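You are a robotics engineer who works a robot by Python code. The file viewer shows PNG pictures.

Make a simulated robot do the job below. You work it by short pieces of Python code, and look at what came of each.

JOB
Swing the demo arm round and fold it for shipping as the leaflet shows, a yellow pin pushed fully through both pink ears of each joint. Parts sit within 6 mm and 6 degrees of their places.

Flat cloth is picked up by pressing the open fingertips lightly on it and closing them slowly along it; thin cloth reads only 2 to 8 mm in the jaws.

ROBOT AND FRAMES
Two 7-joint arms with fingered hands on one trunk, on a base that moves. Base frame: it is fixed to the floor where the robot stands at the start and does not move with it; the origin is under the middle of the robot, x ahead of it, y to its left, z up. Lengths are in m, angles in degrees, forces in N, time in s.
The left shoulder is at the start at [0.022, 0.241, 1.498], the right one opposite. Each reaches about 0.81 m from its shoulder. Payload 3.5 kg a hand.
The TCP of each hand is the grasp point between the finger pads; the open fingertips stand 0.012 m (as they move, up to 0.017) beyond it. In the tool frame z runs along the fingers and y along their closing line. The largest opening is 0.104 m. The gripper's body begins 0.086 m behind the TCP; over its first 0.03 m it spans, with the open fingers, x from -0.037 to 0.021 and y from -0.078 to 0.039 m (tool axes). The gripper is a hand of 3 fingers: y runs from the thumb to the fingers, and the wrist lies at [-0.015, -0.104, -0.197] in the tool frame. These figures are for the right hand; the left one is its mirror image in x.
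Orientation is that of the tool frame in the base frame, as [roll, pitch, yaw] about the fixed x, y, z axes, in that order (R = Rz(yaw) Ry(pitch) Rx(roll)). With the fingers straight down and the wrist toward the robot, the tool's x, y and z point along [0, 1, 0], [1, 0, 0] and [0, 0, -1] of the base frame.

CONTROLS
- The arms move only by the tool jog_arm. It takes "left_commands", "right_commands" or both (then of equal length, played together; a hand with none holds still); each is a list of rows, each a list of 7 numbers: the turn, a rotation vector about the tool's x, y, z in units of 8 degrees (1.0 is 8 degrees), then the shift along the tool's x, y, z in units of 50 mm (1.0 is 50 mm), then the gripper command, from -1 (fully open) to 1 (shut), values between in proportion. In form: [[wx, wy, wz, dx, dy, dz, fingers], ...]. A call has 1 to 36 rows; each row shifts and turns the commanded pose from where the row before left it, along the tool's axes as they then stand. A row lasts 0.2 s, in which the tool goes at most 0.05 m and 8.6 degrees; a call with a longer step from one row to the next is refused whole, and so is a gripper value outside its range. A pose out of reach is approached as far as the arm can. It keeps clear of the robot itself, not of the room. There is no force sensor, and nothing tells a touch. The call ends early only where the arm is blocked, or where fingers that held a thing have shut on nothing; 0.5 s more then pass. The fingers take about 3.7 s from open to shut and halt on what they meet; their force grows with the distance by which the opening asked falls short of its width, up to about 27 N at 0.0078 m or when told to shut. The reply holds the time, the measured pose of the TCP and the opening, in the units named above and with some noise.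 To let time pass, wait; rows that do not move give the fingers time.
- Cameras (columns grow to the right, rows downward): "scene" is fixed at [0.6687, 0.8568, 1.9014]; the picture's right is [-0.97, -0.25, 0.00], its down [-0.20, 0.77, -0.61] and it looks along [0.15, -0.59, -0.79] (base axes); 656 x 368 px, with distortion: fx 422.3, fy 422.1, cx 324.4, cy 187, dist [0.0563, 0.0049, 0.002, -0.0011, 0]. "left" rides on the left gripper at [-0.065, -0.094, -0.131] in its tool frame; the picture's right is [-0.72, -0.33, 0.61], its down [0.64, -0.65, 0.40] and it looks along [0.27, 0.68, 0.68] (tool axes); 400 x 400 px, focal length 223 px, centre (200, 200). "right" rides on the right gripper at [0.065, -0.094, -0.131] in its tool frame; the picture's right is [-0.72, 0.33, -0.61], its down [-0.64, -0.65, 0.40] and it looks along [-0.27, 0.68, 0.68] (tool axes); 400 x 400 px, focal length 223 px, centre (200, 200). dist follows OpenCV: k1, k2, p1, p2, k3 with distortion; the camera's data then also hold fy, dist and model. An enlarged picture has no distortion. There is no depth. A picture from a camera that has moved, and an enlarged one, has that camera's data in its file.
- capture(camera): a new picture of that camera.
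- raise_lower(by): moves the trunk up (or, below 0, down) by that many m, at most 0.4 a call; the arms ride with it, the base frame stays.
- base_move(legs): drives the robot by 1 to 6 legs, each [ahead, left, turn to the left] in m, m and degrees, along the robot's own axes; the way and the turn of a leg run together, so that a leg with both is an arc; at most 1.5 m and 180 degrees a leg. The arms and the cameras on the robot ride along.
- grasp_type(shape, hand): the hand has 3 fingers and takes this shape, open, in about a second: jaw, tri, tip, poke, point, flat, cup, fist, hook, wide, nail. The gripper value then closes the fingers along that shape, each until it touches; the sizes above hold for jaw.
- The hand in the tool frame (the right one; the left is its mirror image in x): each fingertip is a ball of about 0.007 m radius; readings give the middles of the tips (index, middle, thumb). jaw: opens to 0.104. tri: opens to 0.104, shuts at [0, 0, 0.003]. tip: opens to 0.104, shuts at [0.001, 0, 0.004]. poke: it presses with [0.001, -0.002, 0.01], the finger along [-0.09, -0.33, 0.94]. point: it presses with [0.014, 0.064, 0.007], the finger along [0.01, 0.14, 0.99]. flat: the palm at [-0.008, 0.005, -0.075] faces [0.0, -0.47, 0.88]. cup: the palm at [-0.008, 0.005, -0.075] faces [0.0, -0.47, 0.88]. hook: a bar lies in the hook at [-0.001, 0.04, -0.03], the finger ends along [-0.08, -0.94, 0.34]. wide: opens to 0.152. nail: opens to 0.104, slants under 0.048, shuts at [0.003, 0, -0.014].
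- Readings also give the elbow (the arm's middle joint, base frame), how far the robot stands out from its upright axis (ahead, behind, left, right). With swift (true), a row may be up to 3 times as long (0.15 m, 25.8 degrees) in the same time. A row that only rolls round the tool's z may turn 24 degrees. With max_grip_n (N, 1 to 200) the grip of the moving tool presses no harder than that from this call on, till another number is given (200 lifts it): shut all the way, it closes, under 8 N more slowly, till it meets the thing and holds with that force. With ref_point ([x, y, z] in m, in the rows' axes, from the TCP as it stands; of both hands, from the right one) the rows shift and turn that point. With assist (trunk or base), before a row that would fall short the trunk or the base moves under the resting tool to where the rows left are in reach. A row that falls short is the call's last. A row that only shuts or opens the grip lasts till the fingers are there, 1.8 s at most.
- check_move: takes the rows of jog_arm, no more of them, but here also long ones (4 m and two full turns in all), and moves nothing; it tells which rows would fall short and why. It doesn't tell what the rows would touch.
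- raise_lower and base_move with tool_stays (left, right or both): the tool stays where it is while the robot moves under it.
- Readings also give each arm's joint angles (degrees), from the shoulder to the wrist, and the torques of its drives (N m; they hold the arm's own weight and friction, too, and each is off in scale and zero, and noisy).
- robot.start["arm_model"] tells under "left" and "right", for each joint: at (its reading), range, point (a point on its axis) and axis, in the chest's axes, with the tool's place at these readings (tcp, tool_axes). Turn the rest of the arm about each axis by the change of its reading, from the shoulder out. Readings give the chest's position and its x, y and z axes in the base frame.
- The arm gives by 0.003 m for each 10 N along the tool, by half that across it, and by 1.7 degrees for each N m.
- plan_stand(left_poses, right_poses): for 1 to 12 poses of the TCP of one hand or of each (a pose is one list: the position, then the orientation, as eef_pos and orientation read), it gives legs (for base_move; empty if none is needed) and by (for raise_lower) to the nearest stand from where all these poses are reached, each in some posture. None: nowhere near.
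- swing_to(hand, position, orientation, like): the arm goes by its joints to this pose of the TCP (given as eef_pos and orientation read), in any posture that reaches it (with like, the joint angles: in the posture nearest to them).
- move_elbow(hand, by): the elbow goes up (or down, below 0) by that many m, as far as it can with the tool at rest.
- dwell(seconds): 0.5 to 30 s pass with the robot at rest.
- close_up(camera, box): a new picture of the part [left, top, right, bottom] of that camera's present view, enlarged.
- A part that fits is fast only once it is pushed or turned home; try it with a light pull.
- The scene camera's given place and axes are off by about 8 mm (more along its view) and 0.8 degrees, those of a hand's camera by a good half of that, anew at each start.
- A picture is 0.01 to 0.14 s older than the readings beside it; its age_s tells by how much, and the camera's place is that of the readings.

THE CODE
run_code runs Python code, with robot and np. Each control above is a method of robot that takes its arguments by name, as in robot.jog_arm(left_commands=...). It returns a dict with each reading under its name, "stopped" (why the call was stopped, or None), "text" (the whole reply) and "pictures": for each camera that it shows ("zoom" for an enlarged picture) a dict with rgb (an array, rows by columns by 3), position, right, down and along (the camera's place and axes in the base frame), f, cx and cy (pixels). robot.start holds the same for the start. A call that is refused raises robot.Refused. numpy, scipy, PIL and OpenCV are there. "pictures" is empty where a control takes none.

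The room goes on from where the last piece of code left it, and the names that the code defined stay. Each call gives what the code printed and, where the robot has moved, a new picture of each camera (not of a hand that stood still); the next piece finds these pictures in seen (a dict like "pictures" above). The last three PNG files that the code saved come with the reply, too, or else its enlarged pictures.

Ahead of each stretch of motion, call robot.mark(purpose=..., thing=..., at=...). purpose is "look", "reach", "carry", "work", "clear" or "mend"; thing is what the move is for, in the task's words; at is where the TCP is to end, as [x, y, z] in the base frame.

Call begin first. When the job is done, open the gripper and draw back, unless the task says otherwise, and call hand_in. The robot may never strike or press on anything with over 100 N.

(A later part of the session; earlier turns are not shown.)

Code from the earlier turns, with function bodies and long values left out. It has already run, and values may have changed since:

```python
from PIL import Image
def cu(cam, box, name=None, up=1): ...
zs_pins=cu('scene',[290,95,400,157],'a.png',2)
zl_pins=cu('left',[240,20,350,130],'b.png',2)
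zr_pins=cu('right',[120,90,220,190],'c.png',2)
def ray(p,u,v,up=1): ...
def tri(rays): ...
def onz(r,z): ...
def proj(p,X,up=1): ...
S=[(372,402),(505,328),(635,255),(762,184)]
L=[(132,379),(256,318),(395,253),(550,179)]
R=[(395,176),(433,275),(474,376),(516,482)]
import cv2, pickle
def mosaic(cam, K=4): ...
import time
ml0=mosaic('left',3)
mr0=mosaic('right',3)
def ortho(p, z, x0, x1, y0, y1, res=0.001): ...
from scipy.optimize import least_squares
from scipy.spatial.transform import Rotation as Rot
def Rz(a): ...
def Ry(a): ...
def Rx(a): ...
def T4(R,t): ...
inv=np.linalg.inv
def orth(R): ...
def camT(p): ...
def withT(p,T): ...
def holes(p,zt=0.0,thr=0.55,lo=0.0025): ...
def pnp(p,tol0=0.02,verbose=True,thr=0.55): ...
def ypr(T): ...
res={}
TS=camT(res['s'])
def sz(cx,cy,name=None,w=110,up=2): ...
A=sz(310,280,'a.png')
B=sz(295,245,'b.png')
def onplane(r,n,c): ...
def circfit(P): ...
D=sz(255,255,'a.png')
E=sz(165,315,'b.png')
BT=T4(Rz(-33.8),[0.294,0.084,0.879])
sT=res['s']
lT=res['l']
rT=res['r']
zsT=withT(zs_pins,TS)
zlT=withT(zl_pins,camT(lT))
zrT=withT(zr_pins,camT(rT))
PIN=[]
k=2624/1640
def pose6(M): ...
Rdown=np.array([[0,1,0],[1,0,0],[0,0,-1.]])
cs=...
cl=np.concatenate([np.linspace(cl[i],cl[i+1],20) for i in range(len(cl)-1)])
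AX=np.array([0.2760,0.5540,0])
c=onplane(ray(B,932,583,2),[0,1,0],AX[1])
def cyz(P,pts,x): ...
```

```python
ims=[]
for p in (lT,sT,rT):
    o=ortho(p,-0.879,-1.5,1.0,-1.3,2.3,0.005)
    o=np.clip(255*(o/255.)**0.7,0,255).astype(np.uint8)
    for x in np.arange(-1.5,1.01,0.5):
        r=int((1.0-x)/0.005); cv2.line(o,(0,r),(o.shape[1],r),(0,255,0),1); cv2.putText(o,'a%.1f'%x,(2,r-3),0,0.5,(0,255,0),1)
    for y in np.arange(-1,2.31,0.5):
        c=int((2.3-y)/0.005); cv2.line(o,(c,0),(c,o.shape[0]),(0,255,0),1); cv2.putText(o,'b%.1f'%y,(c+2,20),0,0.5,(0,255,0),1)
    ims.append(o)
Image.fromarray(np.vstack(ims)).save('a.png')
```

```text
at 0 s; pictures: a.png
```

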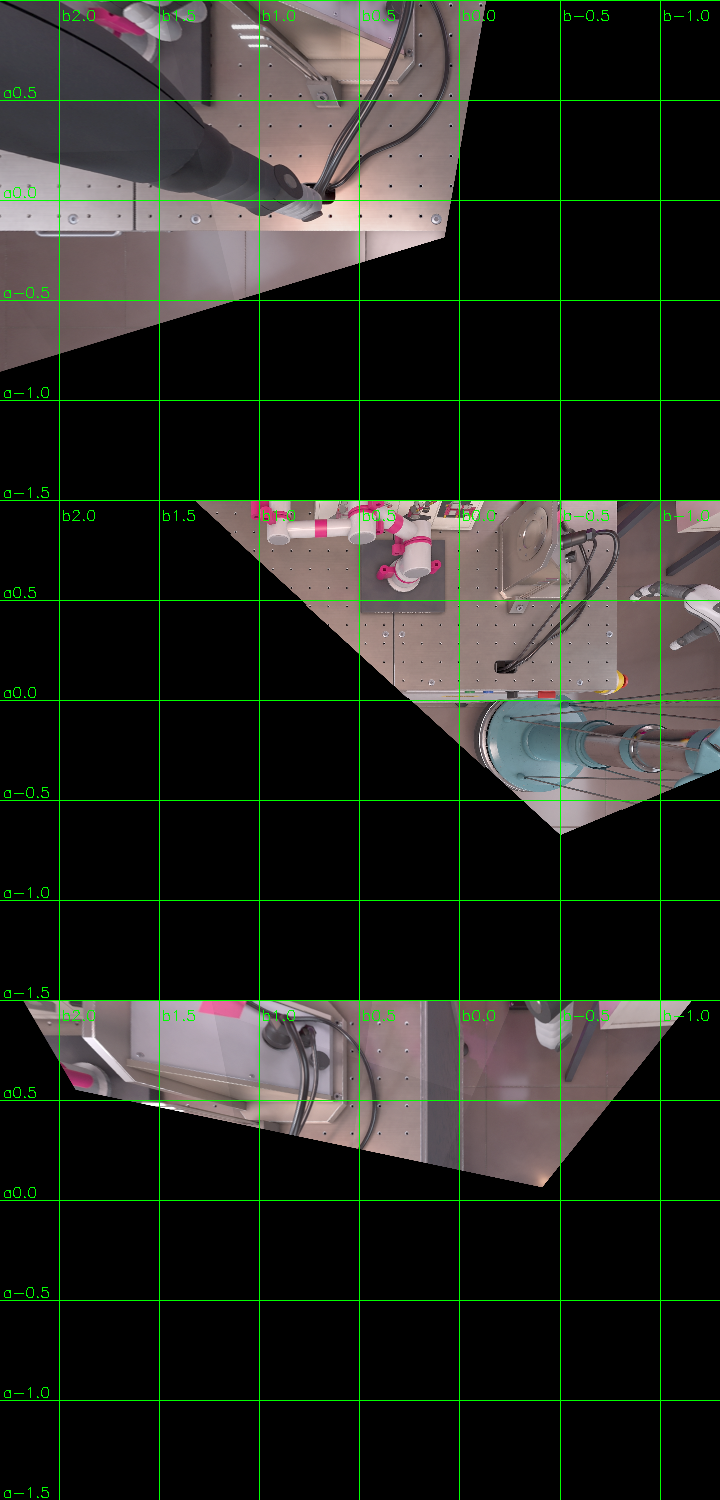

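```python
AM=robot.start['arm_model']
def fk(hand,q):
    m=AM[hand];M=np.eye(4);pts=[];axs=[]
    for i in range(7):
        p=np.array(m['point'][i]);a=np.array(m['axis'][i]);a=a/np.linalg.norm(a)
        pts.append(M[:3,:3]@p+M[:3,3]);axs.append(M[:3,:3]@a)
        Rm=Rot.from_rotvec(a*np.radians(q[i]-m['at'][i])).as_matrix()
        M=M@T4(Rm,p-Rm@p)
    return M@T4(orth(np.array(m['tool_axes']).T),m['tcp']),np.array(pts),np.array(axs)
def ik(hand,Mc,q0,w=0.002):
    rg=np.array(AM[hand]['range']);q0=np.clip(q0,rg[:,0]+.1,rg[:,1]-.1)
    mid=rg.mean(1);half=(rg[:,1]-rg[:,0])/2
    def f(q):
        M,pts,_=fk(hand,q)
        return np.r_[(M[:3,3]-Mc[:3,3])*100,Rot.from_matrix(M[:3,:3]@Mc[:3,:3].T).as_rotvec()*20,w*(q-q0),0.05*((q-mid)/half)**6,0.05*(pts[3,2]+0.31)]
    s=least_squares(f,q0,bounds=(rg[:,0],rg[:,1]),max_nfev=60)
    return s.x,np.linalg.norm(s.fun[:3])/100,np.degrees(np.linalg.norm(s.fun[3:6])/20)
def chestT(a,b,th,z): return T4(Rz(th),[a,b,z])
def unit(v): v=np.array(v,float);return v/np.linalg.norm(v)
def Ryz(y,z):
    z=unit(z);y=np.array(y,float);y=unit(y-z*(y@z));return np.stack([np.cross(y,z),y,z],1)
def dirv(e): return np.array([0,np.cos(np.radians(e)),np.sin(np.radians(e))])
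P=dict(zs=0.122,L1=0.2,L2=0.17)
def links(psi,e1,e2,e3):
    # absolute elevations; frames have x along the joint axis, y along the link
    F0=T4(Rz(psi),AX)
    F1=F0@T4(Rx(e1),[0,0,P['zs']])
    F2=F1@T4(Rx(e2-e1),[0,P['L1'],0])
    F3=F2@T4(Rx(e3-e2),[0,P['L2'],0])
    return F0,F1,F2,F3
def interp(M0,M1,s):
    rv=Rot.from_matrix(M0[:3,:3].T@M1[:3,:3]).as_rotvec()
    return T4(M0[:3,:3]@Rot.from_rotvec(rv*s).as_matrix(),M0[:3,3]*(1-s)+M1[:3,3]*s)
def dist(M0,M1): return np.linalg.norm(M0[:3,3]-M1[:3,3]),np.degrees(np.linalg.norm(Rot.from_matrix(M0[:3,:3].T@M1[:3,:3]).as_rotvec()))
def sim(hand,Ms,CH,q0=None,verbose=True):
    q=np.array(AM[hand]['at'] if q0 is None else q0,float)
    cur=CH@fk(hand,q)[0]
    for nm,M in Ms:
        d,a=dist(cur,M);n=max(1,int(np.ceil(max(d/0.08,a/20))));w=(0,0)
        for i in range(1,n+1):
            q,ep,er=ik(hand,inv(CH)@interp(cur,M,i/n),q);w=(max(w[0],ep),max(w[1],er))
        cur=M;pts=fk(hand,q)[1]@CH[:3,:3].T+CH[:3,3]
        if verbose: print('%-10s'%nm,np.round(q).astype(int),'err %.3f %.1f'%w,'elbow',pts[3].round(2),'wrist',pts[5].round(2))
    return q
G1=T4(Ryz(dirv(-75),[1,0,0]),[0.003,0,0])     # elbow housing in forearm frame
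G2=T4(Ryz(dirv(90),[1,0,0]),[0.055,0.07,0])    # tool box in tool-link frame
def G3f(t): return T4(Ry(t)@Rdown,[0.005,0.09,0])
def foldseq(t):
    Ms=[]
    for d in (0,25,50): Ms.append(('sh%d'%d,links(0,40+d,-5.5+d,-90+d)[2]@G1))
    for d in (0,45): Ms.append(('wr%d'%d,links(0,90,44.5,-40+d)[3]@G2))
    for e in (44.5,0,-48.5): Ms.append(('el%d'%e,links(0,90,e,0)[2]@G3f(t)))
    for ps in (45,90,135,180): Ms.append(('sw%d'%ps,links(ps,90,-48.5,0)[2]@G3f(t)))
    return Ms
for t in (37,60):
  for th,b0 in ((45,0.72),):
    print(t,th,b0);sim('right',foldseq(t),chestT(-0.31,b0,th,0.618))
```

```text
37 45 0.72
sh0        [ 31  61 -75 114  -6 -82 -58] err 0.000 0.0 elbow [0.12 0.45 0.47] wrist [0.08 0.7  0.36]
sh25       [ 23  85 -75 129 -22 -65 -23] err 0.000 0.0 elbow [0.1  0.37 0.57] wrist [0.08 0.59 0.4 ]
sh50       [ 16  99 -87 124 -61 -63  33] err 0.000 0.0 elbow [0.08 0.35 0.64] wrist [0.08 0.47 0.39]
wr0        [ 27  67 -74 105 -74 -86  84] err 0.000 0.0 elbow [0.11 0.43 0.49] wrist [0.13 0.65 0.33]
wr45       [  26   52  -60  100  -75 -102  109] err 0.000 0.0 elbow [0.1  0.48 0.44] wrist [0.13 0.74 0.34]
el44       [ -8 110 -37  86   1  47 162] err 0.000 0.0 elbow [0.1  0.38 0.7 ] wrist [0.32 0.45 0.53]
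el0        [-51 147 -25  89  13  33 172] err 0.010 6.4 elbow [0.14 0.59 0.75] wrist [0.32 0.6  0.54]
el-48      [-66 147 -25  80   4  32 172] err 0.059 40.9 elbow [0.16 0.61 0.69] wrist [0.33 0.58 0.47]
sw45       [-59 147 -20  97 -34  13 172] err 0.057 38.3 elbow [0.16 0.6  0.72] wrist [0.27 0.61 0.47]
sw90       [-66 117   0 134   3 -79  64] err 0.050 35.6 elbow [0.16 0.47 0.65] wrist [0.06 0.59 0.42]
sw135      [-51 120 -44 122 -64 -62  79] err 0.000 0.0 elbow [0.15 0.46 0.69] wrist [0.1  0.43 0.41]
sw180      [ -58  115  -41   83 -122  -68  104] err 0.000 0.0 elbow [0.15 0.44 0.66] wrist [0.24 0.34 0.41]
60 45 0.72
sh0        [ 31  61 -75 114  -6 -82 -58] err 0.000 0.0 elbow [0.12 0.45 0.47] wrist [0.08 0.7  0.36]
sh25       [ 23  85 -75 129 -22 -65 -23] err 0.000 0.0 elbow [0.1  0.37 0.57] wrist [0.08 0.59 0.4 ]
sh50       [ 16  99 -87 124 -61 -63  33] err 0.000 0.0 elbow [0.08 0.35 0.64] wrist [0.08 0.47 0.39]
wr0        [ 27  67 -74 105 -74 -86  84] err 0.000 0.0 elbow [0.11 0.43 0.49] wrist [0.13 0.65 0.33]
wr45       [  26   52  -60  100  -75 -102  109] err 0.000 0.0 elbow [0.1  0.48 0.44] wrist [0.13 0.74 0.34]
el44       [-64 120  -6  54  19  84 155] err 0.000 0.0 elbow [0.16 0.48 0.66] wrist [0.4  0.47 0.51]
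el0        [-66 147 -24  66  17  66 172] err 0.013 6.6 elbow [0.16 0.61 0.69] wrist [0.38 0.6  0.52]
el-48      [-66 147 -28  77   9  48 172] err 0.069 43.5 elbow [0.16 0.61 0.69] wrist [0.35 0.57 0.49]
sw45       [-66 147 -12  80 -31  44 172] err 0.063 40.4 elbow [0.16 0.61 0.69] wrist [0.32 0.65 0.47]
sw90       [-57 147 -14 101 -67  23 172] err 0.055 38.0 elbow [0.15 0.6  0.73] wrist [0.25 0.64 0.47]
sw135      [ -41   10   34  131 -164   46   87] err 0.055 38.4 elbow [-0.2   0.39  0.38] wrist [0.05 0.51 0.39]
sw180      [-46  31  49 102 -82  54   6] err 0.000 0.0 elbow [-0.12  0.32  0.43] wrist [0.15 0.36 0.39]
at 0 s; pictures: none, as the robot has not moved
```

```python
for t in (0,15):
  for th,b0,z in ((20,0.78,0.618),(35,0.75,0.618)):
    print(t,th,b0,z);sim('right',foldseq(t),chestT(-0.305,b0,th,z))
```

```text
0 20 0.78 0.618
sh0        [ 46  43 -84 101  -4 -68 -73] err 0.000 0.0 elbow [0.02 0.45 0.45] wrist [0.08 0.7  0.36]
sh25       [ 39  64 -75 115 -10 -46 -51] err 0.000 0.0 elbow [-0.02  0.35  0.5 ] wrist [0.08 0.59 0.4 ]
sh50       [ 22  80 -63 111 -58 -26  16] err 0.000 0.0 elbow [-0.07  0.3   0.55] wrist [0.08 0.47 0.39]
wr0        [ 29  42 -57  89 -94 -53  92] err 0.000 0.0 elbow [-0.02  0.43  0.41] wrist [0.13 0.65 0.33]
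wr45       [ 29  26 -50  84 -93 -71 116] err 0.000 0.0 elbow [-0.02  0.51  0.38] wrist [0.13 0.74 0.34]
el44       [ 29  78 -39 103  80 -28  55] err 0.000 0.0 elbow [-0.05  0.31  0.56] wrist [0.18 0.47 0.52]
el0        [ 48  54 -53 105  35 -79  63] err 0.000 0.0 elbow [0.02 0.4  0.5 ] wrist [0.18 0.63 0.52]
el-48      [  56   32  -79   81   10 -103   52] err 0.000 0.0 elbow [0.06 0.51 0.47] wrist [0.18 0.75 0.4 ]
sw45       [ 52  60 -90 116  -5 -73  42] err 0.000 0.0 elbow [0.01 0.37 0.51] wrist [0.07 0.62 0.4 ]
sw90       [ 42  84 -86 112 -56 -10  66] err 0.000 0.0 elbow [-0.06  0.3   0.58] wrist [0.08 0.45 0.4 ]
sw135      [ 35  73 -63  67 -28  66   8] err 0.000 0.0 elbow [-0.04  0.32  0.53] wrist [0.21 0.34 0.4 ]
sw180      [ 65  43 -80  11 -56 111 -28] err 0.033 10.2 elbow [0.07 0.46 0.52] wrist [0.31 0.37 0.43]
0 35 0.75 0.618
sh0        [ 36  55 -78 111  -6 -77 -64] err 0.000 0.0 elbow [0.08 0.45 0.46] wrist [0.08 0.7  0.36]
sh25       [ 29  78 -74 125 -19 -57 -33] err 0.000 0.0 elbow [0.06 0.36 0.55] wrist [0.08 0.59 0.4 ]
sh50       [ 22  95 -82 120 -62 -49  29] err 0.000 0.0 elbow [0.03 0.32 0.62] wrist [0.08 0.47 0.39]
wr0        [ 29  59 -71 100 -79 -75  86] err 0.000 0.0 elbow [0.07 0.42 0.47] wrist [0.13 0.65 0.33]
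wr45       [ 29  44 -60  95 -79 -92 110] err 0.000 0.0 elbow [0.06 0.48 0.42] wrist [0.13 0.74 0.34]
el44       [ 26 106 -60 116  -5  -6 156] err 0.000 0.0 elbow [0.01 0.31 0.68] wrist [0.18 0.47 0.52]
el0        [-44 140  -3 118  38 -37 135] err 0.000 0.0 elbow [0.11 0.51 0.76] wrist [0.18 0.63 0.52]
el-48      [-66 147  15 107  60 -68 100] err 0.035 9.8 elbow [0.14 0.58 0.7 ] wrist [0.18 0.71 0.45]
sw45       [-66 142   0 128   7 -73 105] err 0.026 7.2 elbow [0.14 0.55 0.69] wrist [0.08 0.61 0.42]
sw90       [-54 117 -27 121 -65 -58  99] err 0.007 2.0 elbow [0.1  0.41 0.67] wrist [0.08 0.45 0.4 ]
sw135      [ -65  118  -26   82 -127  -71  134] err 0.000 0.0 elbow [0.11 0.41 0.65] wrist [0.21 0.34 0.4 ]
sw180      [ -66  120  -14   64 -164  -81  135] err 0.041 13.0 elbow [0.12 0.43 0.65] wrist [0.31 0.37 0.45]
15 20 0.78 0.618
sh0        [ 46  43 -84 101  -4 -68 -73] err 0.000 0.0 elbow [0.02 0.45 0.45] wrist [0.08 0.7  0.36]
sh25       [ 39  64 -75 115 -10 -46 -51] err 0.000 0.0 elbow [-0.02  0.35  0.5 ] wrist [0.08 0.59 0.4 ]
sh50       [ 22  80 -63 111 -58 -26  16] err 0.000 0.0 elbow [-0.07  0.3   0.55] wrist [0.08 0.47 0.39]
wr0        [ 29  42 -57  89 -94 -53  92] err 0.000 0.0 elbow [-0.02  0.43  0.41] wrist [0.13 0.65 0.33]
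wr45       [ 29  26 -50  84 -93 -71 116] err 0.000 0.0 elbow [-0.02  0.51  0.38] wrist [0.13 0.74 0.34]
el44       [ 36  68 -36  88 101 -51  30] err 0.000 0.0 elbow [-0.02  0.34  0.53] wrist [0.23 0.45 0.53]
el0        [ 57  50 -57  91  52 -84  54] err 0.000 0.0 elbow [0.04 0.42 0.52] wrist [0.23 0.63 0.54]
el-48      [  64   25  -85   63   27 -103   51] err 0.000 0.0 elbow [0.07 0.55 0.49] wrist [0.23 0.77 0.41]
sw45       [ 62  51 -97 110  12 -86  41] err 0.000 0.0 elbow [0.04 0.42 0.52] wrist [0.09 0.67 0.41]
sw90       [  61   80 -104  119   -9  -33   22] err 0.000 0.0 elbow [-0.04  0.31  0.57] wrist [0.06 0.51 0.41]
sw135      [  63   83 -101   88  -17   37    3] err 0.000 0.0 elbow [-0.05  0.3   0.58] wrist [0.16 0.37 0.41]
sw180      [  65   45 -102   11  -29  103  -29] err 0.010 3.3 elbow [0.06 0.45 0.52] wrist [0.3  0.35 0.42]
15 35 0.75 0.618
sh0        [ 36  55 -78 111  -6 -77 -64] err 0.000 0.0 elbow [0.08 0.45 0.46] wrist [0.08 0.7  0.36]
sh25       [ 29  78 -74 125 -19 -57 -33] err 0.000 0.0 elbow [0.06 0.36 0.55] wrist [0.08 0.59 0.4 ]
sh50       [ 22  95 -82 120 -62 -49  29] err 0.000 0.0 elbow [0.03 0.32 0.62] wrist [0.08 0.47 0.39]
wr0        [ 29  59 -71 100 -79 -75  86] err 0.000 0.0 elbow [0.07 0.42 0.47] wrist [0.13 0.65 0.33]
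wr45       [ 29  44 -60  95 -79 -92 110] err 0.000 0.0 elbow [0.06 0.48 0.42] wrist [0.13 0.74 0.34]
el44       [ -7 111 -32 103   9  18 151] err 0.000 0.0 elbow [0.04 0.35 0.71] wrist [0.23 0.45 0.53]
el0        [-45 142  -3 106  85 -24  90] err 0.000 0.0 elbow [0.11 0.52 0.77] wrist [0.23 0.63 0.54]
el-48      [-66 147  16  98  77 -65  88] err 0.038 10.6 elbow [0.14 0.58 0.7 ] wrist [0.21 0.72 0.47]
sw45       [-66 147   7 123  31 -68  96] err 0.028 7.7 elbow [0.14 0.57 0.7 ] wrist [0.1  0.66 0.43]
sw90       [-57 119 -17 129 -35 -60  78] err 0.009 2.4 elbow [0.11 0.42 0.67] wrist [0.06 0.51 0.41]
sw135      [ -56  123  -35  100 -106  -60  116] err 0.000 0.0 elbow [0.11 0.43 0.68] wrist [0.16 0.37 0.41]
sw180      [ -66  114   -9   64 -164  -74  136] err 0.019 5.9 elbow [0.11 0.41 0.64] wrist [0.29 0.35 0.44]
at 0 s; pictures: none, as the robot has not moved
```

```python
st=robot.start
def toolB(hand,s=None):
    s=s or st
    return T4(Rot.from_euler('xyz',s[hand+'_orientation'],degrees=True).as_matrix(),s[hand+'_eef_pos'])
def chestB(s=None):
    s=s or st
    return T4(orth(np.array(s['chest axes']).T),s['chest position'])
def row(M0,M1,g):
    D=inv(M0)@M1
    return [float(v) for v in np.r_[np.degrees(Rot.from_matrix(D[:3,:3]).as_rotvec())/8,D[:3,3]/0.05,g]]
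def emu(hand,Ms,CH):
    cur=toolB(hand);rows=[]
    for nm,M in Ms:
        MB=chestB()@inv(CH)@M
        rows.append(row(cur,MB,0.0));cur=MB
    return robot.check_move(**{hand+'_commands':rows})
t0=time.time()
r=emu('right',foldseq(20),chestT(-0.305,0.68,25,0.618));print(r, time.time()-t0)
```

```text
{'stopped': None, 'text': 'every row is in reach\nright fingertips at the last pose, as now bent (base frame): [[0.4, -0.377, 1.112], [0.405, -0.366, 1.124], [0.488, -0.448, 1.143]]', 'every row is in reach': '', 'right fingertips at the last pose, as now bent (base frame)': [[0.4, -0.377, 1.112], [0.405, -0.366, 1.124], [0.488, -0.448, 1.143]], 'pictures': {}} 0.3519306182861328
at 0 s; pictures: scene
```

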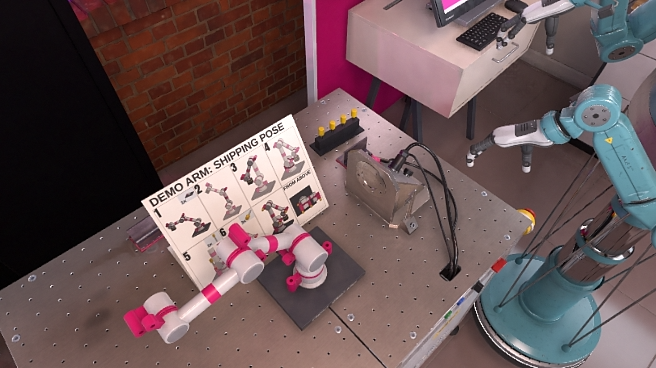

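```python
def tz(d): return T4(np.eye(3),[0,0,d])
def G3f(t): return T4(Ry(t)@Rdown,[0.005,0.10,0])
def foldseq(t):
    Ms=[]
    Ms.append(('pre',links(0,40,-5.5,-90)[2]@G1@tz(-0.07)))
    for d in (0,25,50): Ms.append(('sh%d'%d,links(0,40+d,-5.5+d,-90+d)[2]@G1))
    Ms.append(('back',Ms[-1][1]@tz(-0.06)))
    Ms.append(('pre',links(0,90,44.5,-40)[3]@G2@tz(-0.10)))
    for d in (0,45): Ms.append(('wr%d'%d,links(0,90,44.5,-40+d)[3]@G2))
    Ms.append(('back',Ms[-1][1]@tz(-0.11)))
    Ms.append(('pre',links(0,90,44.5,0)[2]@G3f(t)@tz(-0.07)))
    for e in (44.5,15,-15,-48.5): Ms.append(('el%d'%e,links(0,90,e,0)[2]@G3f(t)))
    for ps in (30,60,90,120,150,184): Ms.append(('sw%d'%ps,links(ps,90,-48.5,0)[2]@G3f(t)))
    Ms.append(('back',Ms[-1][1]@tz(-0.05)))
    return Ms
for t in (20,28):
  for z in (0.618,0.70):
    print('t',t,'z',z)
    for th in (15,25,35,45,55):
        print(th,[ ('ok' if 'every row' in (tx:=emu('right',foldseq(t),chestT(-0.305,b0,th,z))['text']) else tx[:18]) for b0 in (0.56,0.62,0.68,0.74)])
print(tx)
```

```text
t 20 z 0.618
15 ['right hand would f', 'right hand would f', 'right hand would f', 'right hand would f']
25 ['right hand would f', 'right hand would f', 'ok', 'right hand would f']
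35 ['right hand would f', 'ok', 'right hand would f', 'right hand would f']
45 ['ok', 'right hand would f', 'right hand would f', 'right hand would f']
55 ['ok', 'right hand would f', 'right hand would f', 'right hand would f']
t 20 z 0.7
15 ['right hand would f', 'right hand would f', 'right hand would f', 'right hand would f']
25 ['right hand would f', 'right hand would f', 'right hand would f', 'right hand would f']
35 ['right hand would f', 'right hand would f', 'right hand would f', 'right hand would f']
45 ['right hand would f', 'right hand would f', 'right hand would f', 'right hand would f']
55 ['right hand would f', 'right hand would f', 'ok', 'ok']
t 28 z 0.618
15 ['right hand would f', 'right hand would f', 'right hand would f', 'right hand would f']
25 ['right hand would f', 'right hand would f', 'right hand would f', 'right hand would f']
35 ['right hand would f', 'right hand would f', 'ok', 'right hand would f']
45 ['ok', 'right hand would f', 'right hand would f', 'right hand would f']
55 ['ok', 'right hand would f', 'right hand would f', 'right hand would f']
t 28 z 0.7
15 ['right hand would f', 'right hand would f', 'right hand would f', 'right hand would f']
25 ['right hand would f', 'right hand would f', 'right hand would f', 'right hand would f']
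35 ['right hand would f', 'right hand would f', 'right hand would f', 'right hand would f']
45 ['right hand would f', 'right hand would f', 'right hand would f', 'right hand would f']
55 ['right hand would f', 'right hand would f', 'right hand would f', 'ok']
every row is in reach
right fingertips at the last pose, as now bent (base frame): [[0.068, -0.573, 1.05], [0.077, -0.565, 1.061], [0.103, -0.677, 1.091]]
at 0 s; pictures: scene
```

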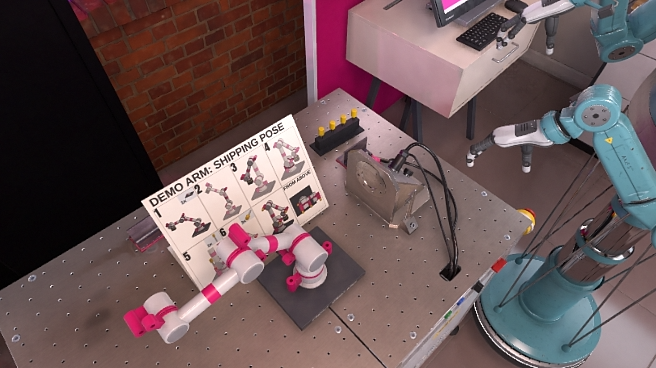

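```python
import re
for th,b0 in ((35,0.56),(35,0.68),(45,0.62),(25,0.62)):
    print(th,b0,emu('right',foldseq(22),chestT(-0.305,b0,th,0.618))['text'][:420],'\n')
def short(hand,Ms,CH):
    tx=emu(hand,Ms,CH)['text']
    if 'every row' in tx: return 'ok'
    m=re.search(r'rows? (\d+)',tx)
    return 'r'+m.group(1) if m else tx[:30]
for t in (15,25):
  for z in (0.48,0.55):
    print('t',t,'z',z)
    for th in (15,25,35,45):
        print(th,[short('right',foldseq(t),chestT(-0.305,b0,th,z)) for b0 in (0.50,0.56,0.62,0.68,0.74)])
```

```text
35 0.56 right hand would fall short: row 14, 15 (row 14: the arm is stretched; short by 0.018 m and 10.0 degrees; another posture of the arm reaches the last pose; with assist the robot looks for a place from which the rows are in reach)
right fingertips at the last pose, as now bent (base frame): [[0.362, -0.373, 1.134], [0.368, -0.362, 1.146], [0.439, -0.454, 1.168]] 

35 0.68 right hand would fall short: row 19 (row 19: joint 3 at its end (1 is at the shoulder); short by 0.02 m and 18.0 degrees; another posture of the arm reaches the last pose; with assist the robot looks for a place from which the rows are in reach)
right fingertips at the last pose, as now bent (base frame): [[0.293, -0.471, 1.135], [0.299, -0.461, 1.147], [0.37, -0.552, 1.169]] 

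45 0.62 right hand would fall short: row 14, 15, 16, 17, 18 (row 14: joint 1, 2 at its end (1 is at the shoulder); short by 0.049 m and 28.0 degrees; another posture of the arm reaches the last pose; with assist the robot looks for a place from which the rows are in reach)
right fingertips at the last pose, as now bent (base frame): [[0.249, -0.473, 1.135], [0.257, -0.463, 1.147], [0.311, -0.566, 1.169]] 

25 0.62 right hand would fall short: row 14, 15 (row 14: the arm is stretched; short by 0.02 m and 11.0 degrees; another posture of the arm reaches the last pose; with assist the robot looks for a place from which the rows are in reach)
right fingertips at the last pose, as now bent (base frame): [[0.396, -0.359, 1.134], [0.399, -0.347, 1.146], [0.486, -0.425, 1.168]] 

t 15 z 0.48
15 ['r1', 'r9', 'r14', 'r20', 'r20']
25 ['r14', 'r14', 'ok', 'r5', 'r20']
35 ['r14', 'r5', 'r5', 'r5', 'r5']
45 ['r5', 'r4', 'r4', 'r3', 'r1']
t 15 z 0.55
15 ['r1', 'r1', 'r14', 'ok', 'r20']
25 ['r8', 'r14', 'ok', 'r20', 'r18']
35 ['r14', 'ok', 'r19', 'r10', 'r10']
45 ['ok', 'r5', 'r5', 'r5', 'r10']
t 25 z 0.48
15 ['r1', 'r9', 'r14', 'r14', 'r21']
25 ['r13', 'r14', 'r14', 'r5', 'r20']
35 ['r14', 'r5', 'r5', 'r5', 'r5']
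45 ['r5', 'r4', 'r4', 'r3', 'r1']
t 25 z 0.55
15 ['r1', 'r1', 'r14', 'r14', 'r20']
25 ['r8', 'r14', 'r14', 'ok', 'r20']
35 ['r14', 'r14', 'r20', 'ok', 'r10']
45 ['r14', 'r5', 'r5', 'r5', 'r10']
at 0 s; pictures: scene
```

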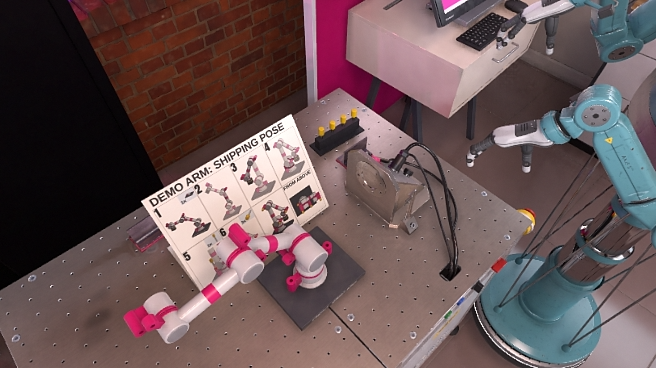

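```python
def baseB(s=None):
    s=s or st;x,y,h=s['robot x, y, heading'];return T4(Rz(h),[x,y,0])
def baseT():
    M=inv(BT)@baseB();return np.r_[M[:2,3],np.degrees(np.arctan2(M[1,0],M[0,0]))]
def upd(r):
    global st
    s=dict(st);s.update(r);st=s
    if r.get('stopped'): print('STOPPED:',r['stopped'])
    return r
def legs_to(wps):
    cur=baseT();legs=[]
    for w in wps:
        d=Rz(-cur[2])[:2,:2]@(np.array(w[:2])-cur[:2]);dth=w[2]-cur[2];t=np.radians(dth)
        if abs(t)>1e-4:
            V=np.array([[np.sin(t),-(1-np.cos(t))],[1-np.cos(t),np.sin(t)]])/t
            d=np.linalg.solve(V,d)
        legs.append([float(d[0]),float(d[1]),float(dth)]);cur=np.array(w,float)
    return legs
def mark(purpose,thing,XT):
    X=(BT@np.r_[np.array(XT)[:3,3] if np.ndim(XT)==2 else XT,1])[:3]
    robot.mark(purpose=purpose,thing=thing,at=[round(float(v),3) for v in X])
mark('reach','demo arm (elbow housing)',links(0,40,-5.5,-90)[2]@G1)
lg=legs_to([(-0.37,-0.10,33.8),(-0.36,0.42,30)]);print(lg)
r=upd(robot.base_move(legs=lg));print(r['text']);print(baseT())
```

```text
[[-0.07069381518153192, 0.20743093080767994, -7.105427357601002e-15], [0.2833295761966771, 0.4362608469036081, -3.799999999999997]]
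time_s: 4.9
left_eef_pos: [0.6745, 0.7739, 1.1852]
left_orientation: [-180.0, 0.0, 86.4]
left_gripper_width: 0.1036
left_shape: jaw
left_fingertips: [[-0.0059, 0.0573, 0.0029], [0.0111, 0.0583, 0.0047], [-0.0004, -0.0581, 0.0024]]
left_joint angles: [17.1, 10.2, -19.2, 119.8, 2.5, -97.3, 21.8]
left_joint torques: [8.1, 0.24, 1.38, 4.3, -0.22, 0.6, 0.03]
left_elbow: [0.3723, 0.9105, 1.2228]
right_eef_pos: [0.6102, 0.4337, 1.2562]
right_orientation: [180.0, -0.1, 86.3]
right_gripper_width: 0.1036
right_shape: jaw
right_fingertips: [[0.0063, 0.0573, 0.0031], [-0.0111, 0.059, 0.004], [-0.0002, -0.0584, 0.0019]]
right_joint angles: [22.7, 12.9, -18.7, 133.4, 7.9, -115.1, 24.8]
right_joint torques: [8.61, 0.49, 1.8, 3.2, -0.16, 0.57, 0.03]
right_elbow: [0.3631, 0.3281, 1.2353]
trunk travel left (down, up): [-0.592, 0.162]
robot x, y, heading: [0.2198, 0.636, -3.5]
stands out: [0.518, 0.24, 0.345, 0.362]
chest position: [0.2232, 0.6359, 1.498]
chest axes: [[0.9979, -0.0649, -0.006], [0.065, 0.9979, 0.0004], [0.006, -0.0008, 1.0]]
[-0.3687  0.4174 30.3   ]
at 5 s; pictures: scene, right, left
```

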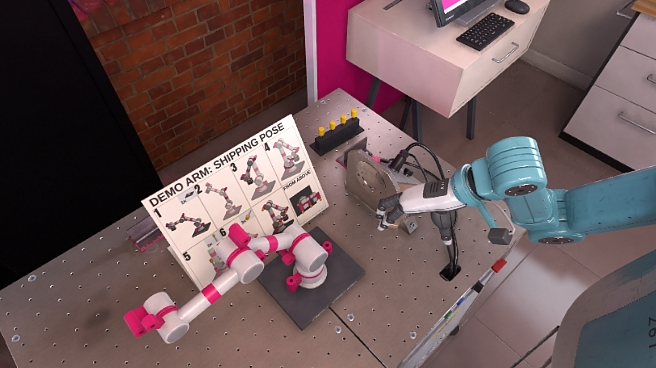

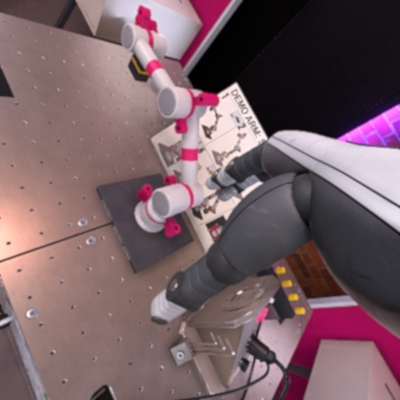

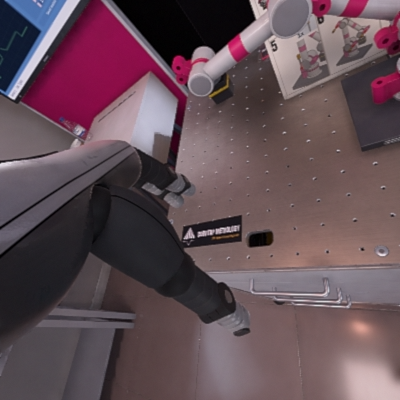

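```python
ml1=mosaic('left',3); mr1=mosaic('right',3)
CAL=[]
CAL.append(('left',toolB('left',robot.start),camT(ml0),camT(lT),0));CAL.append(('right',toolB('right',robot.start),camT(mr0),camT(rT),0))
l1=pnp(withT(ml1,inv(BT)@camT(ml1)));r1=pnp(withT(mr1,inv(BT)@camT(mr1)),thr=0.7)
CAL.append(('left',toolB('left'),camT(ml1),camT(l1),1));CAL.append(('right',toolB('right'),camT(mr1),camT(r1),1))
for c in CAL: print(c[0],ypr(c[2]@inv(c[3])),ypr(inv(c[1])@c[2]))
def hz(cam,T,X,w=68,name=None,up=2):
    f=222.6
    q=withT(dict(f=f,cx=200,cy=200),T);u,v=proj(q,X)[0]
    l=int(np.clip(u-w/2,0,400-w));t=int(np.clip(v-w/2,0,400-w))
    return withT(cu(cam,[l,t,l+w,t+w],name,up),T)
def szX(X,name=None,w=110,up=2):
    q=withT(dict(f=422.3,cx=324.4,cy=187),TS);u,v=proj(q,X)[0]
    x=(u-324.4)/422.3;y=(v-187)/422.3;k_=1+0.0563*(x*x+y*y)
    return sz(324.4+422.3*x*k_,187+422.3*y*k_,name,w,up)
Ls=links(0,40,-5.5,-90)
pt=lambda M,p:(M@np.r_[p,1])[:3]
RZ=[hz('right',camT(r1),X) for X in (AX+[0,0,0.07],pt(Ls[1],[0.01,0.02,-0.01]),pt(Ls[2],[0.02,-0.01,0.01]),pt(Ls[3],[0.02,0,0.01]))]
LZ=[hz('left',camT(l1),X) for X in (AX+[0,0.05,0.1],pt(Ls[2],[0.02,-0.01,0.0]),pt(Ls[3],[0.02,0.02,0.01]))]
def grid(ims,n,up=2):
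    ims=[cv2.resize(i,None,fx=up,fy=up,interpolation=cv2.INTER_CUBIC) for i in ims]
    while len(ims)%n: ims.append(np.zeros_like(ims[0]))
    return np.vstack([np.hstack(ims[i:i+n]) for i in range(0,len(ims),n)])
Image.fromarray(grid([p['rgb'] for p in RZ[:2]],2)).save('a.png')
Image.fromarray(grid([p['rgb'] for p in RZ[2:]],2)).save('b.png')
lf=cu('left',[285,10,385,100])
Image.fromarray(grid([LZ[2]['rgb'],lf['rgb']],2)).save('c.png')
```

```text
pnp 59 of 61 rms px 0.139 shift [-0.0018 -0.0008] pos [-0.1152  0.6833  0.4377]
pnp 93 of 113 rms px 0.516 shift [0.0071 0.0099] pos [-0.0455  0.4754  0.5046]
left (array([  0.69,   0.16, -34.4 ]), array([0.2892, 0.0877, 0.8765])) (array([  30.68,  -37.98, -155.47]), array([-0.0652, -0.094 , -0.1301]))
right (array([  0.62,  -0.41, -33.77]), array([0.298 , 0.0887, 0.8802])) (array([ 30.65,  37.91, 155.49]), array([ 0.0668, -0.0941, -0.1306]))
left (array([  0.52,   0.09, -34.39]), array([0.2869, 0.0903, 0.8711])) (array([  30.82,  -37.87, -155.53]), array([-0.0644, -0.0945, -0.1299]))
right (array([  0.59,  -0.35, -33.92]), array([0.2989, 0.0879, 0.8779])) (array([ 30.76,  37.91, 155.77]), array([ 0.0658, -0.0937, -0.1307]))
at 5 s; pictures: a.png, b.png, c.png
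```

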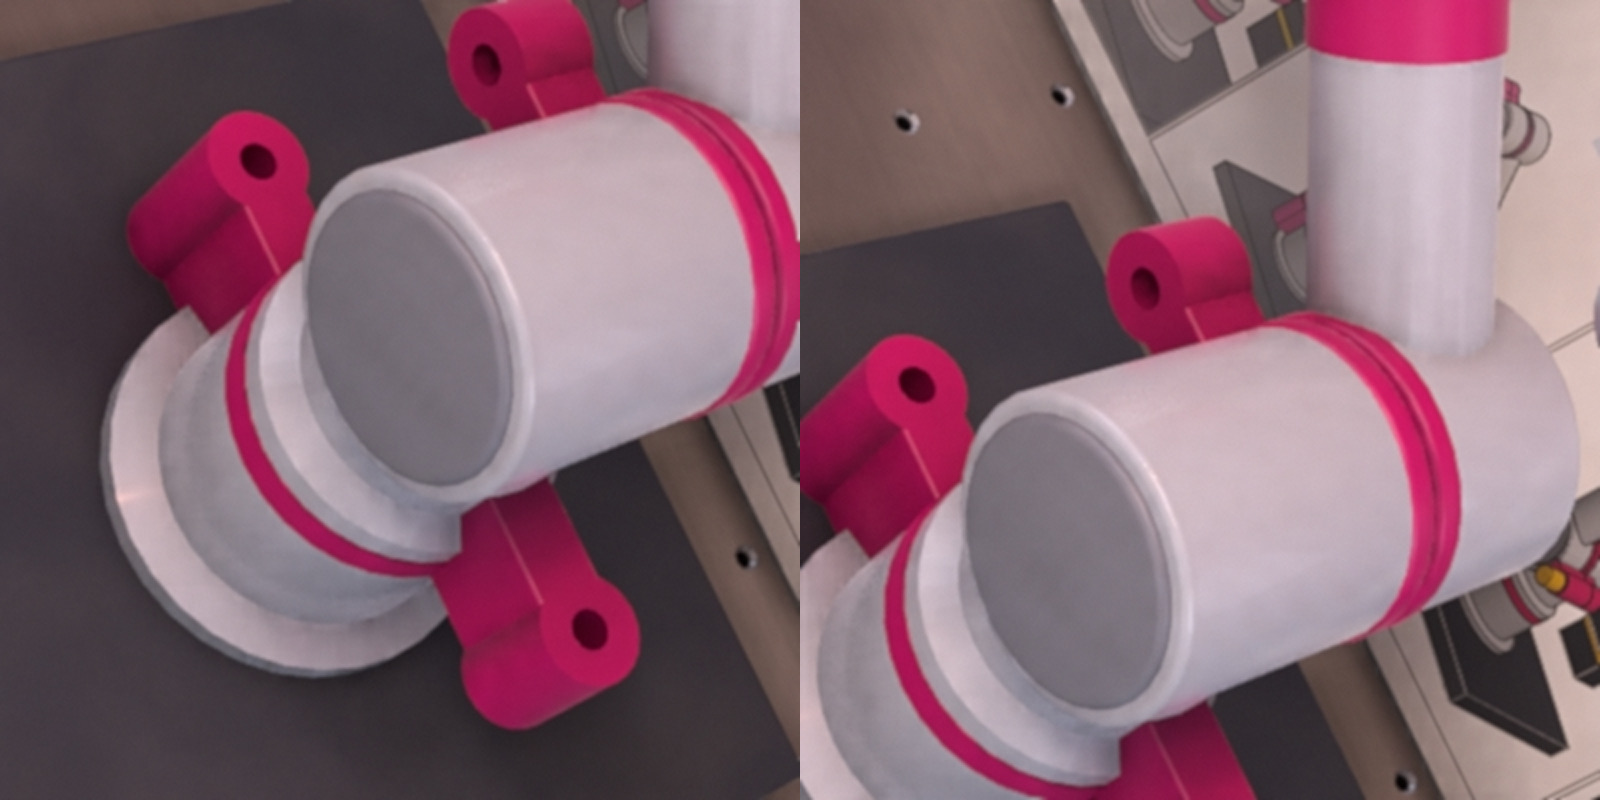

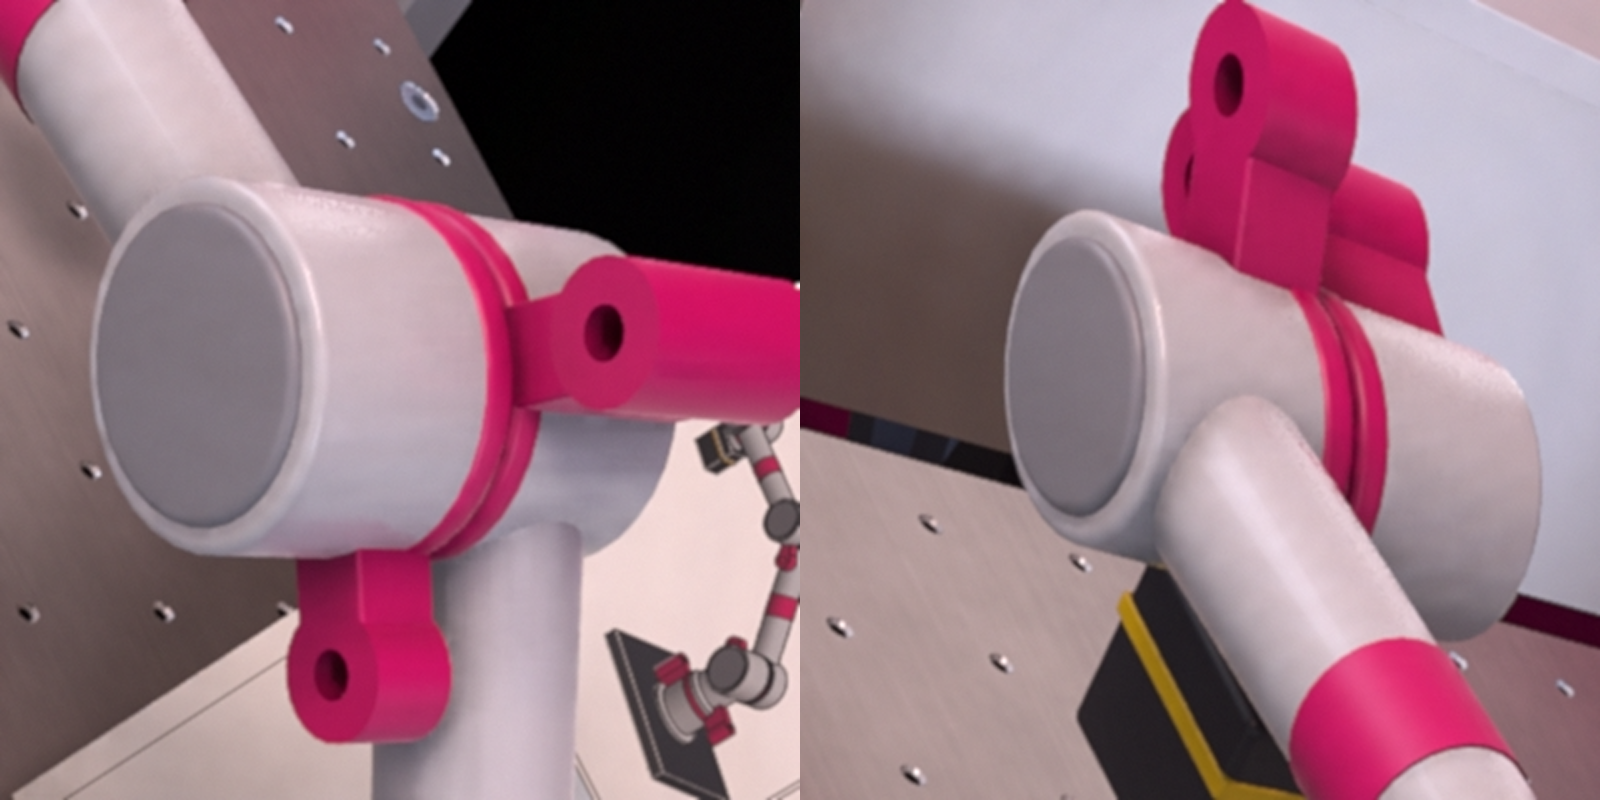

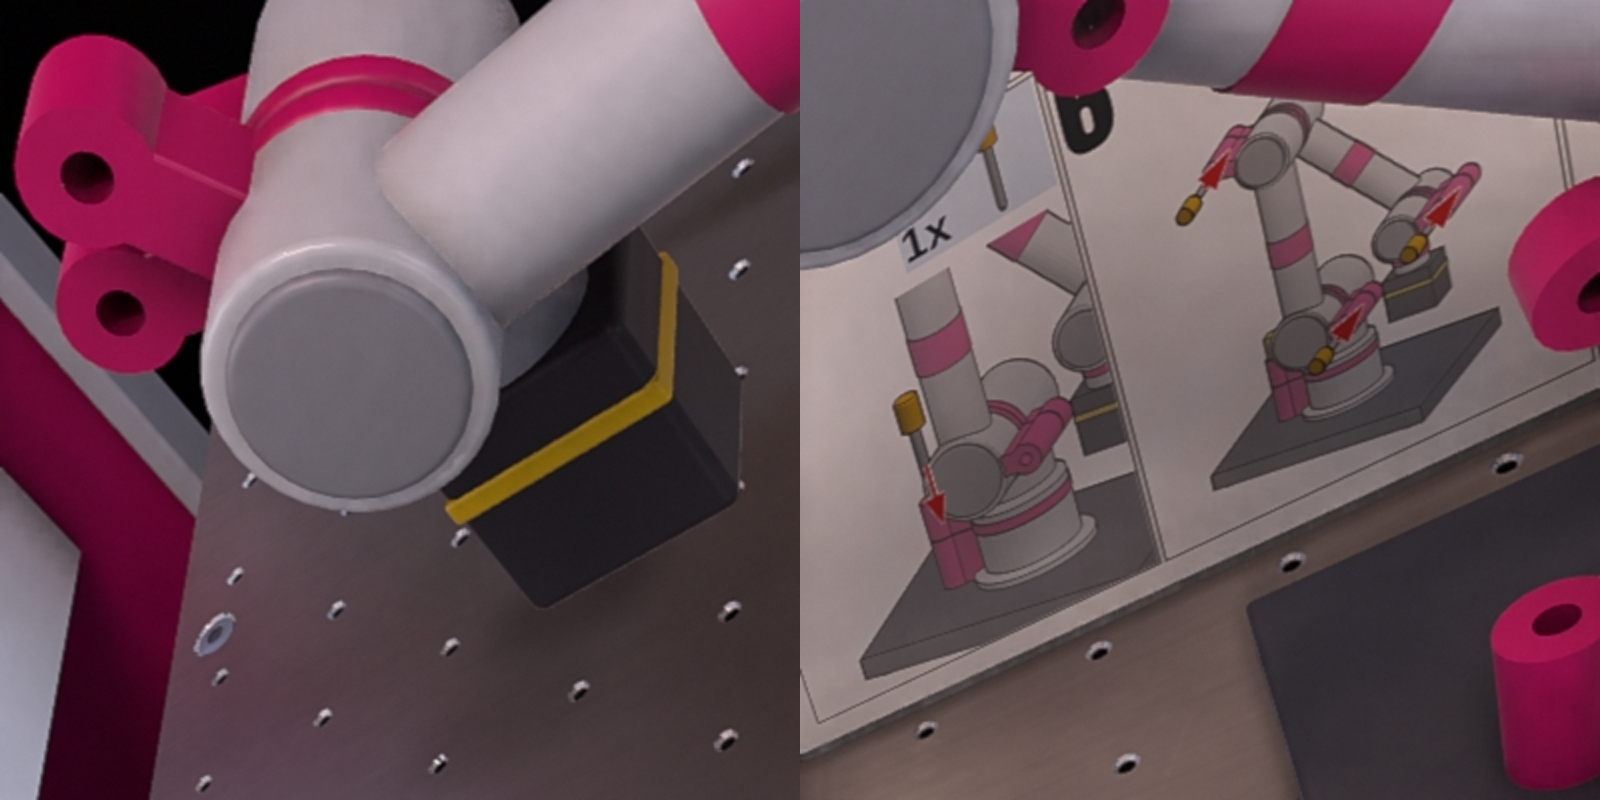

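```python
def T3(name,*obs):
    x,e=tri([ray(p,u,v,2) for p,u,v in obs]);print(name,x-AX,e);return x
T3('base ear',(A,431,381),(RZ[0],258,161));T3('turret ear',(B,1038,376),(RZ[0],590,630))
T3('sh short',(B,600,571),(RZ[0],486,66));T3('sh cap',(B,933,586),(RZ[0],405,337))
T3('el long',(D,549,208),(RZ[2],603,333));T3('el short',(D,741,422),(RZ[2],331,674));T3('el cap',(D,632,597),(RZ[2],192,366))
T3('wr short',(E,510,500),(RZ[3],428,85),(LZ[2],87,178));T3('wr long',(E,379,571),(LZ[2],121,313));T3('wr cap',(E,802,601),(RZ[3],271,375),(LZ[2],350,388))
Image.fromarray(grid([LZ[0]['rgb'],LZ[1]['rgb']],2)).save('a.png')
LS=hz('left',camT(l1),AX+[0.04,0.04,0.10]);RB=hz('right',camT(r1),pt(Ls[3],[0.05,0.06,0]))
Image.fromarray(grid([LS['rgb'],RB['rgb']],2)).save('b.png')
```

```text
base ear [-0.0016  0.0608  0.0621] [0.0001, 0.0001]
turret ear [-0.0014 -0.0589  0.0923] [0.0001, 0.0001]
sh short [0.0106 0.0477 0.1262] [0.0002, 0.0002]
sh cap [-0.0363  0.0015  0.1267] [0.0001, 0.0001]
el long [0.0289 0.1308 0.2947] [0.0004, 0.0004]
el short [0.0098 0.1156 0.2276] [0.0002, 0.0002]
el cap [-0.0168  0.1546  0.2537] [0.0001, 0.0001]
wr short [0.0098 0.3462 0.2794] [0.0001, 0.0005, 0.0004]
wr long [0.029  0.3679 0.251 ] [0.0002, 0.0002]
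wr cap [-0.0129  0.3228  0.2389] [0.0005, 0.0006, 0.0009]
at 5 s; pictures: a.png, b.png
```

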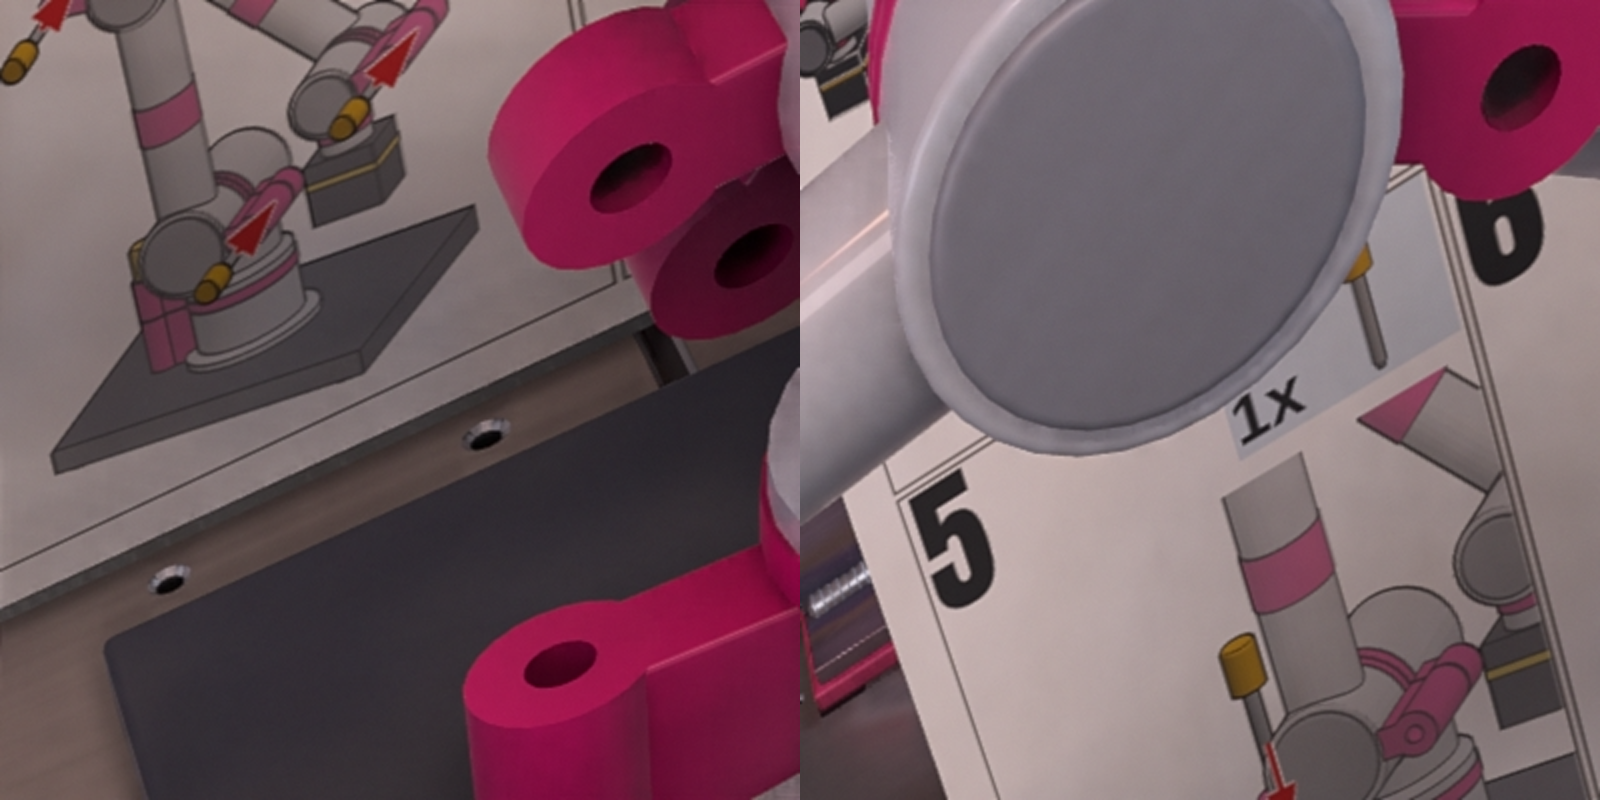

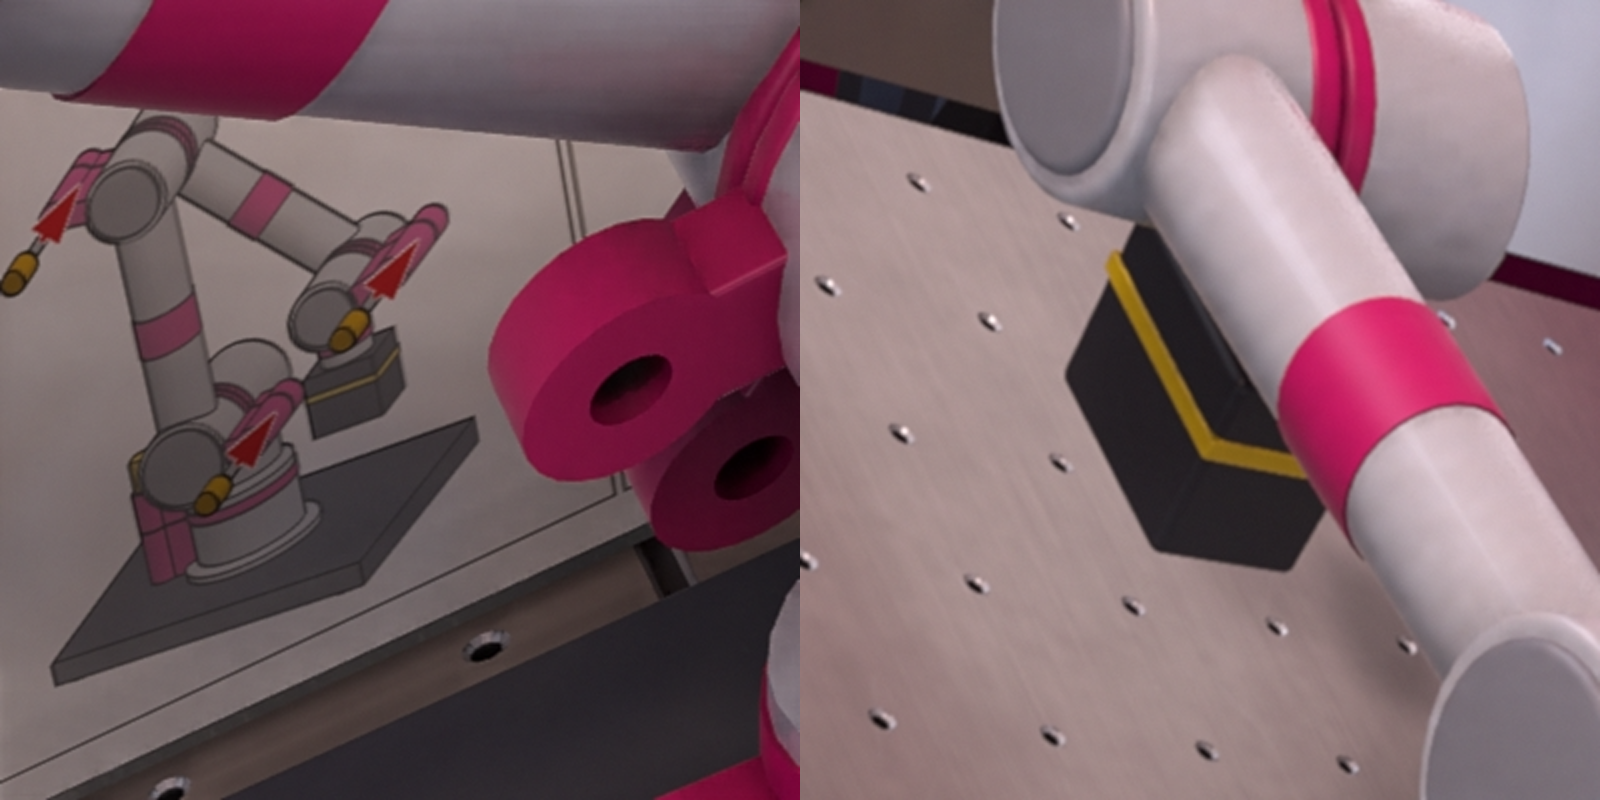

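```python
print('sh long',onplane(ray(LS,754,467,2),[1,0,0],AX[0]+0.029)-AX,'sh short',onplane(ray(LS,631,390,2),[1,0,0],AX[0]+0.010)-AX)
T3('box c1',(RB,266,375),(LZ[2],541,609));T3('box c2',(RB,358,550),(LZ[2],738,500));T3('band1',(RB,311,260),(LZ[2],452,514));T3('band2',(RB,407,448),(LZ[2],666,388))
print(onz(ray(RB,487,571,2),0.165)-AX)
```

```text
sh long [0.029  0.0301 0.0912] sh short [0.01   0.0471 0.1271]
box c1 [0.034  0.3434 0.1568] [0.0, 0.0]
box c2 [0.0347 0.3002 0.1566] [0.0002, 0.0002]
band1 [0.0331 0.345  0.1837] [0.0004, 0.0004]
band2 [0.0311 0.2979 0.1851] [0.0001, 0.0001]
[0.0577 0.2913 0.165 ]
at 5 s; pictures: none, as the robot has not moved
```

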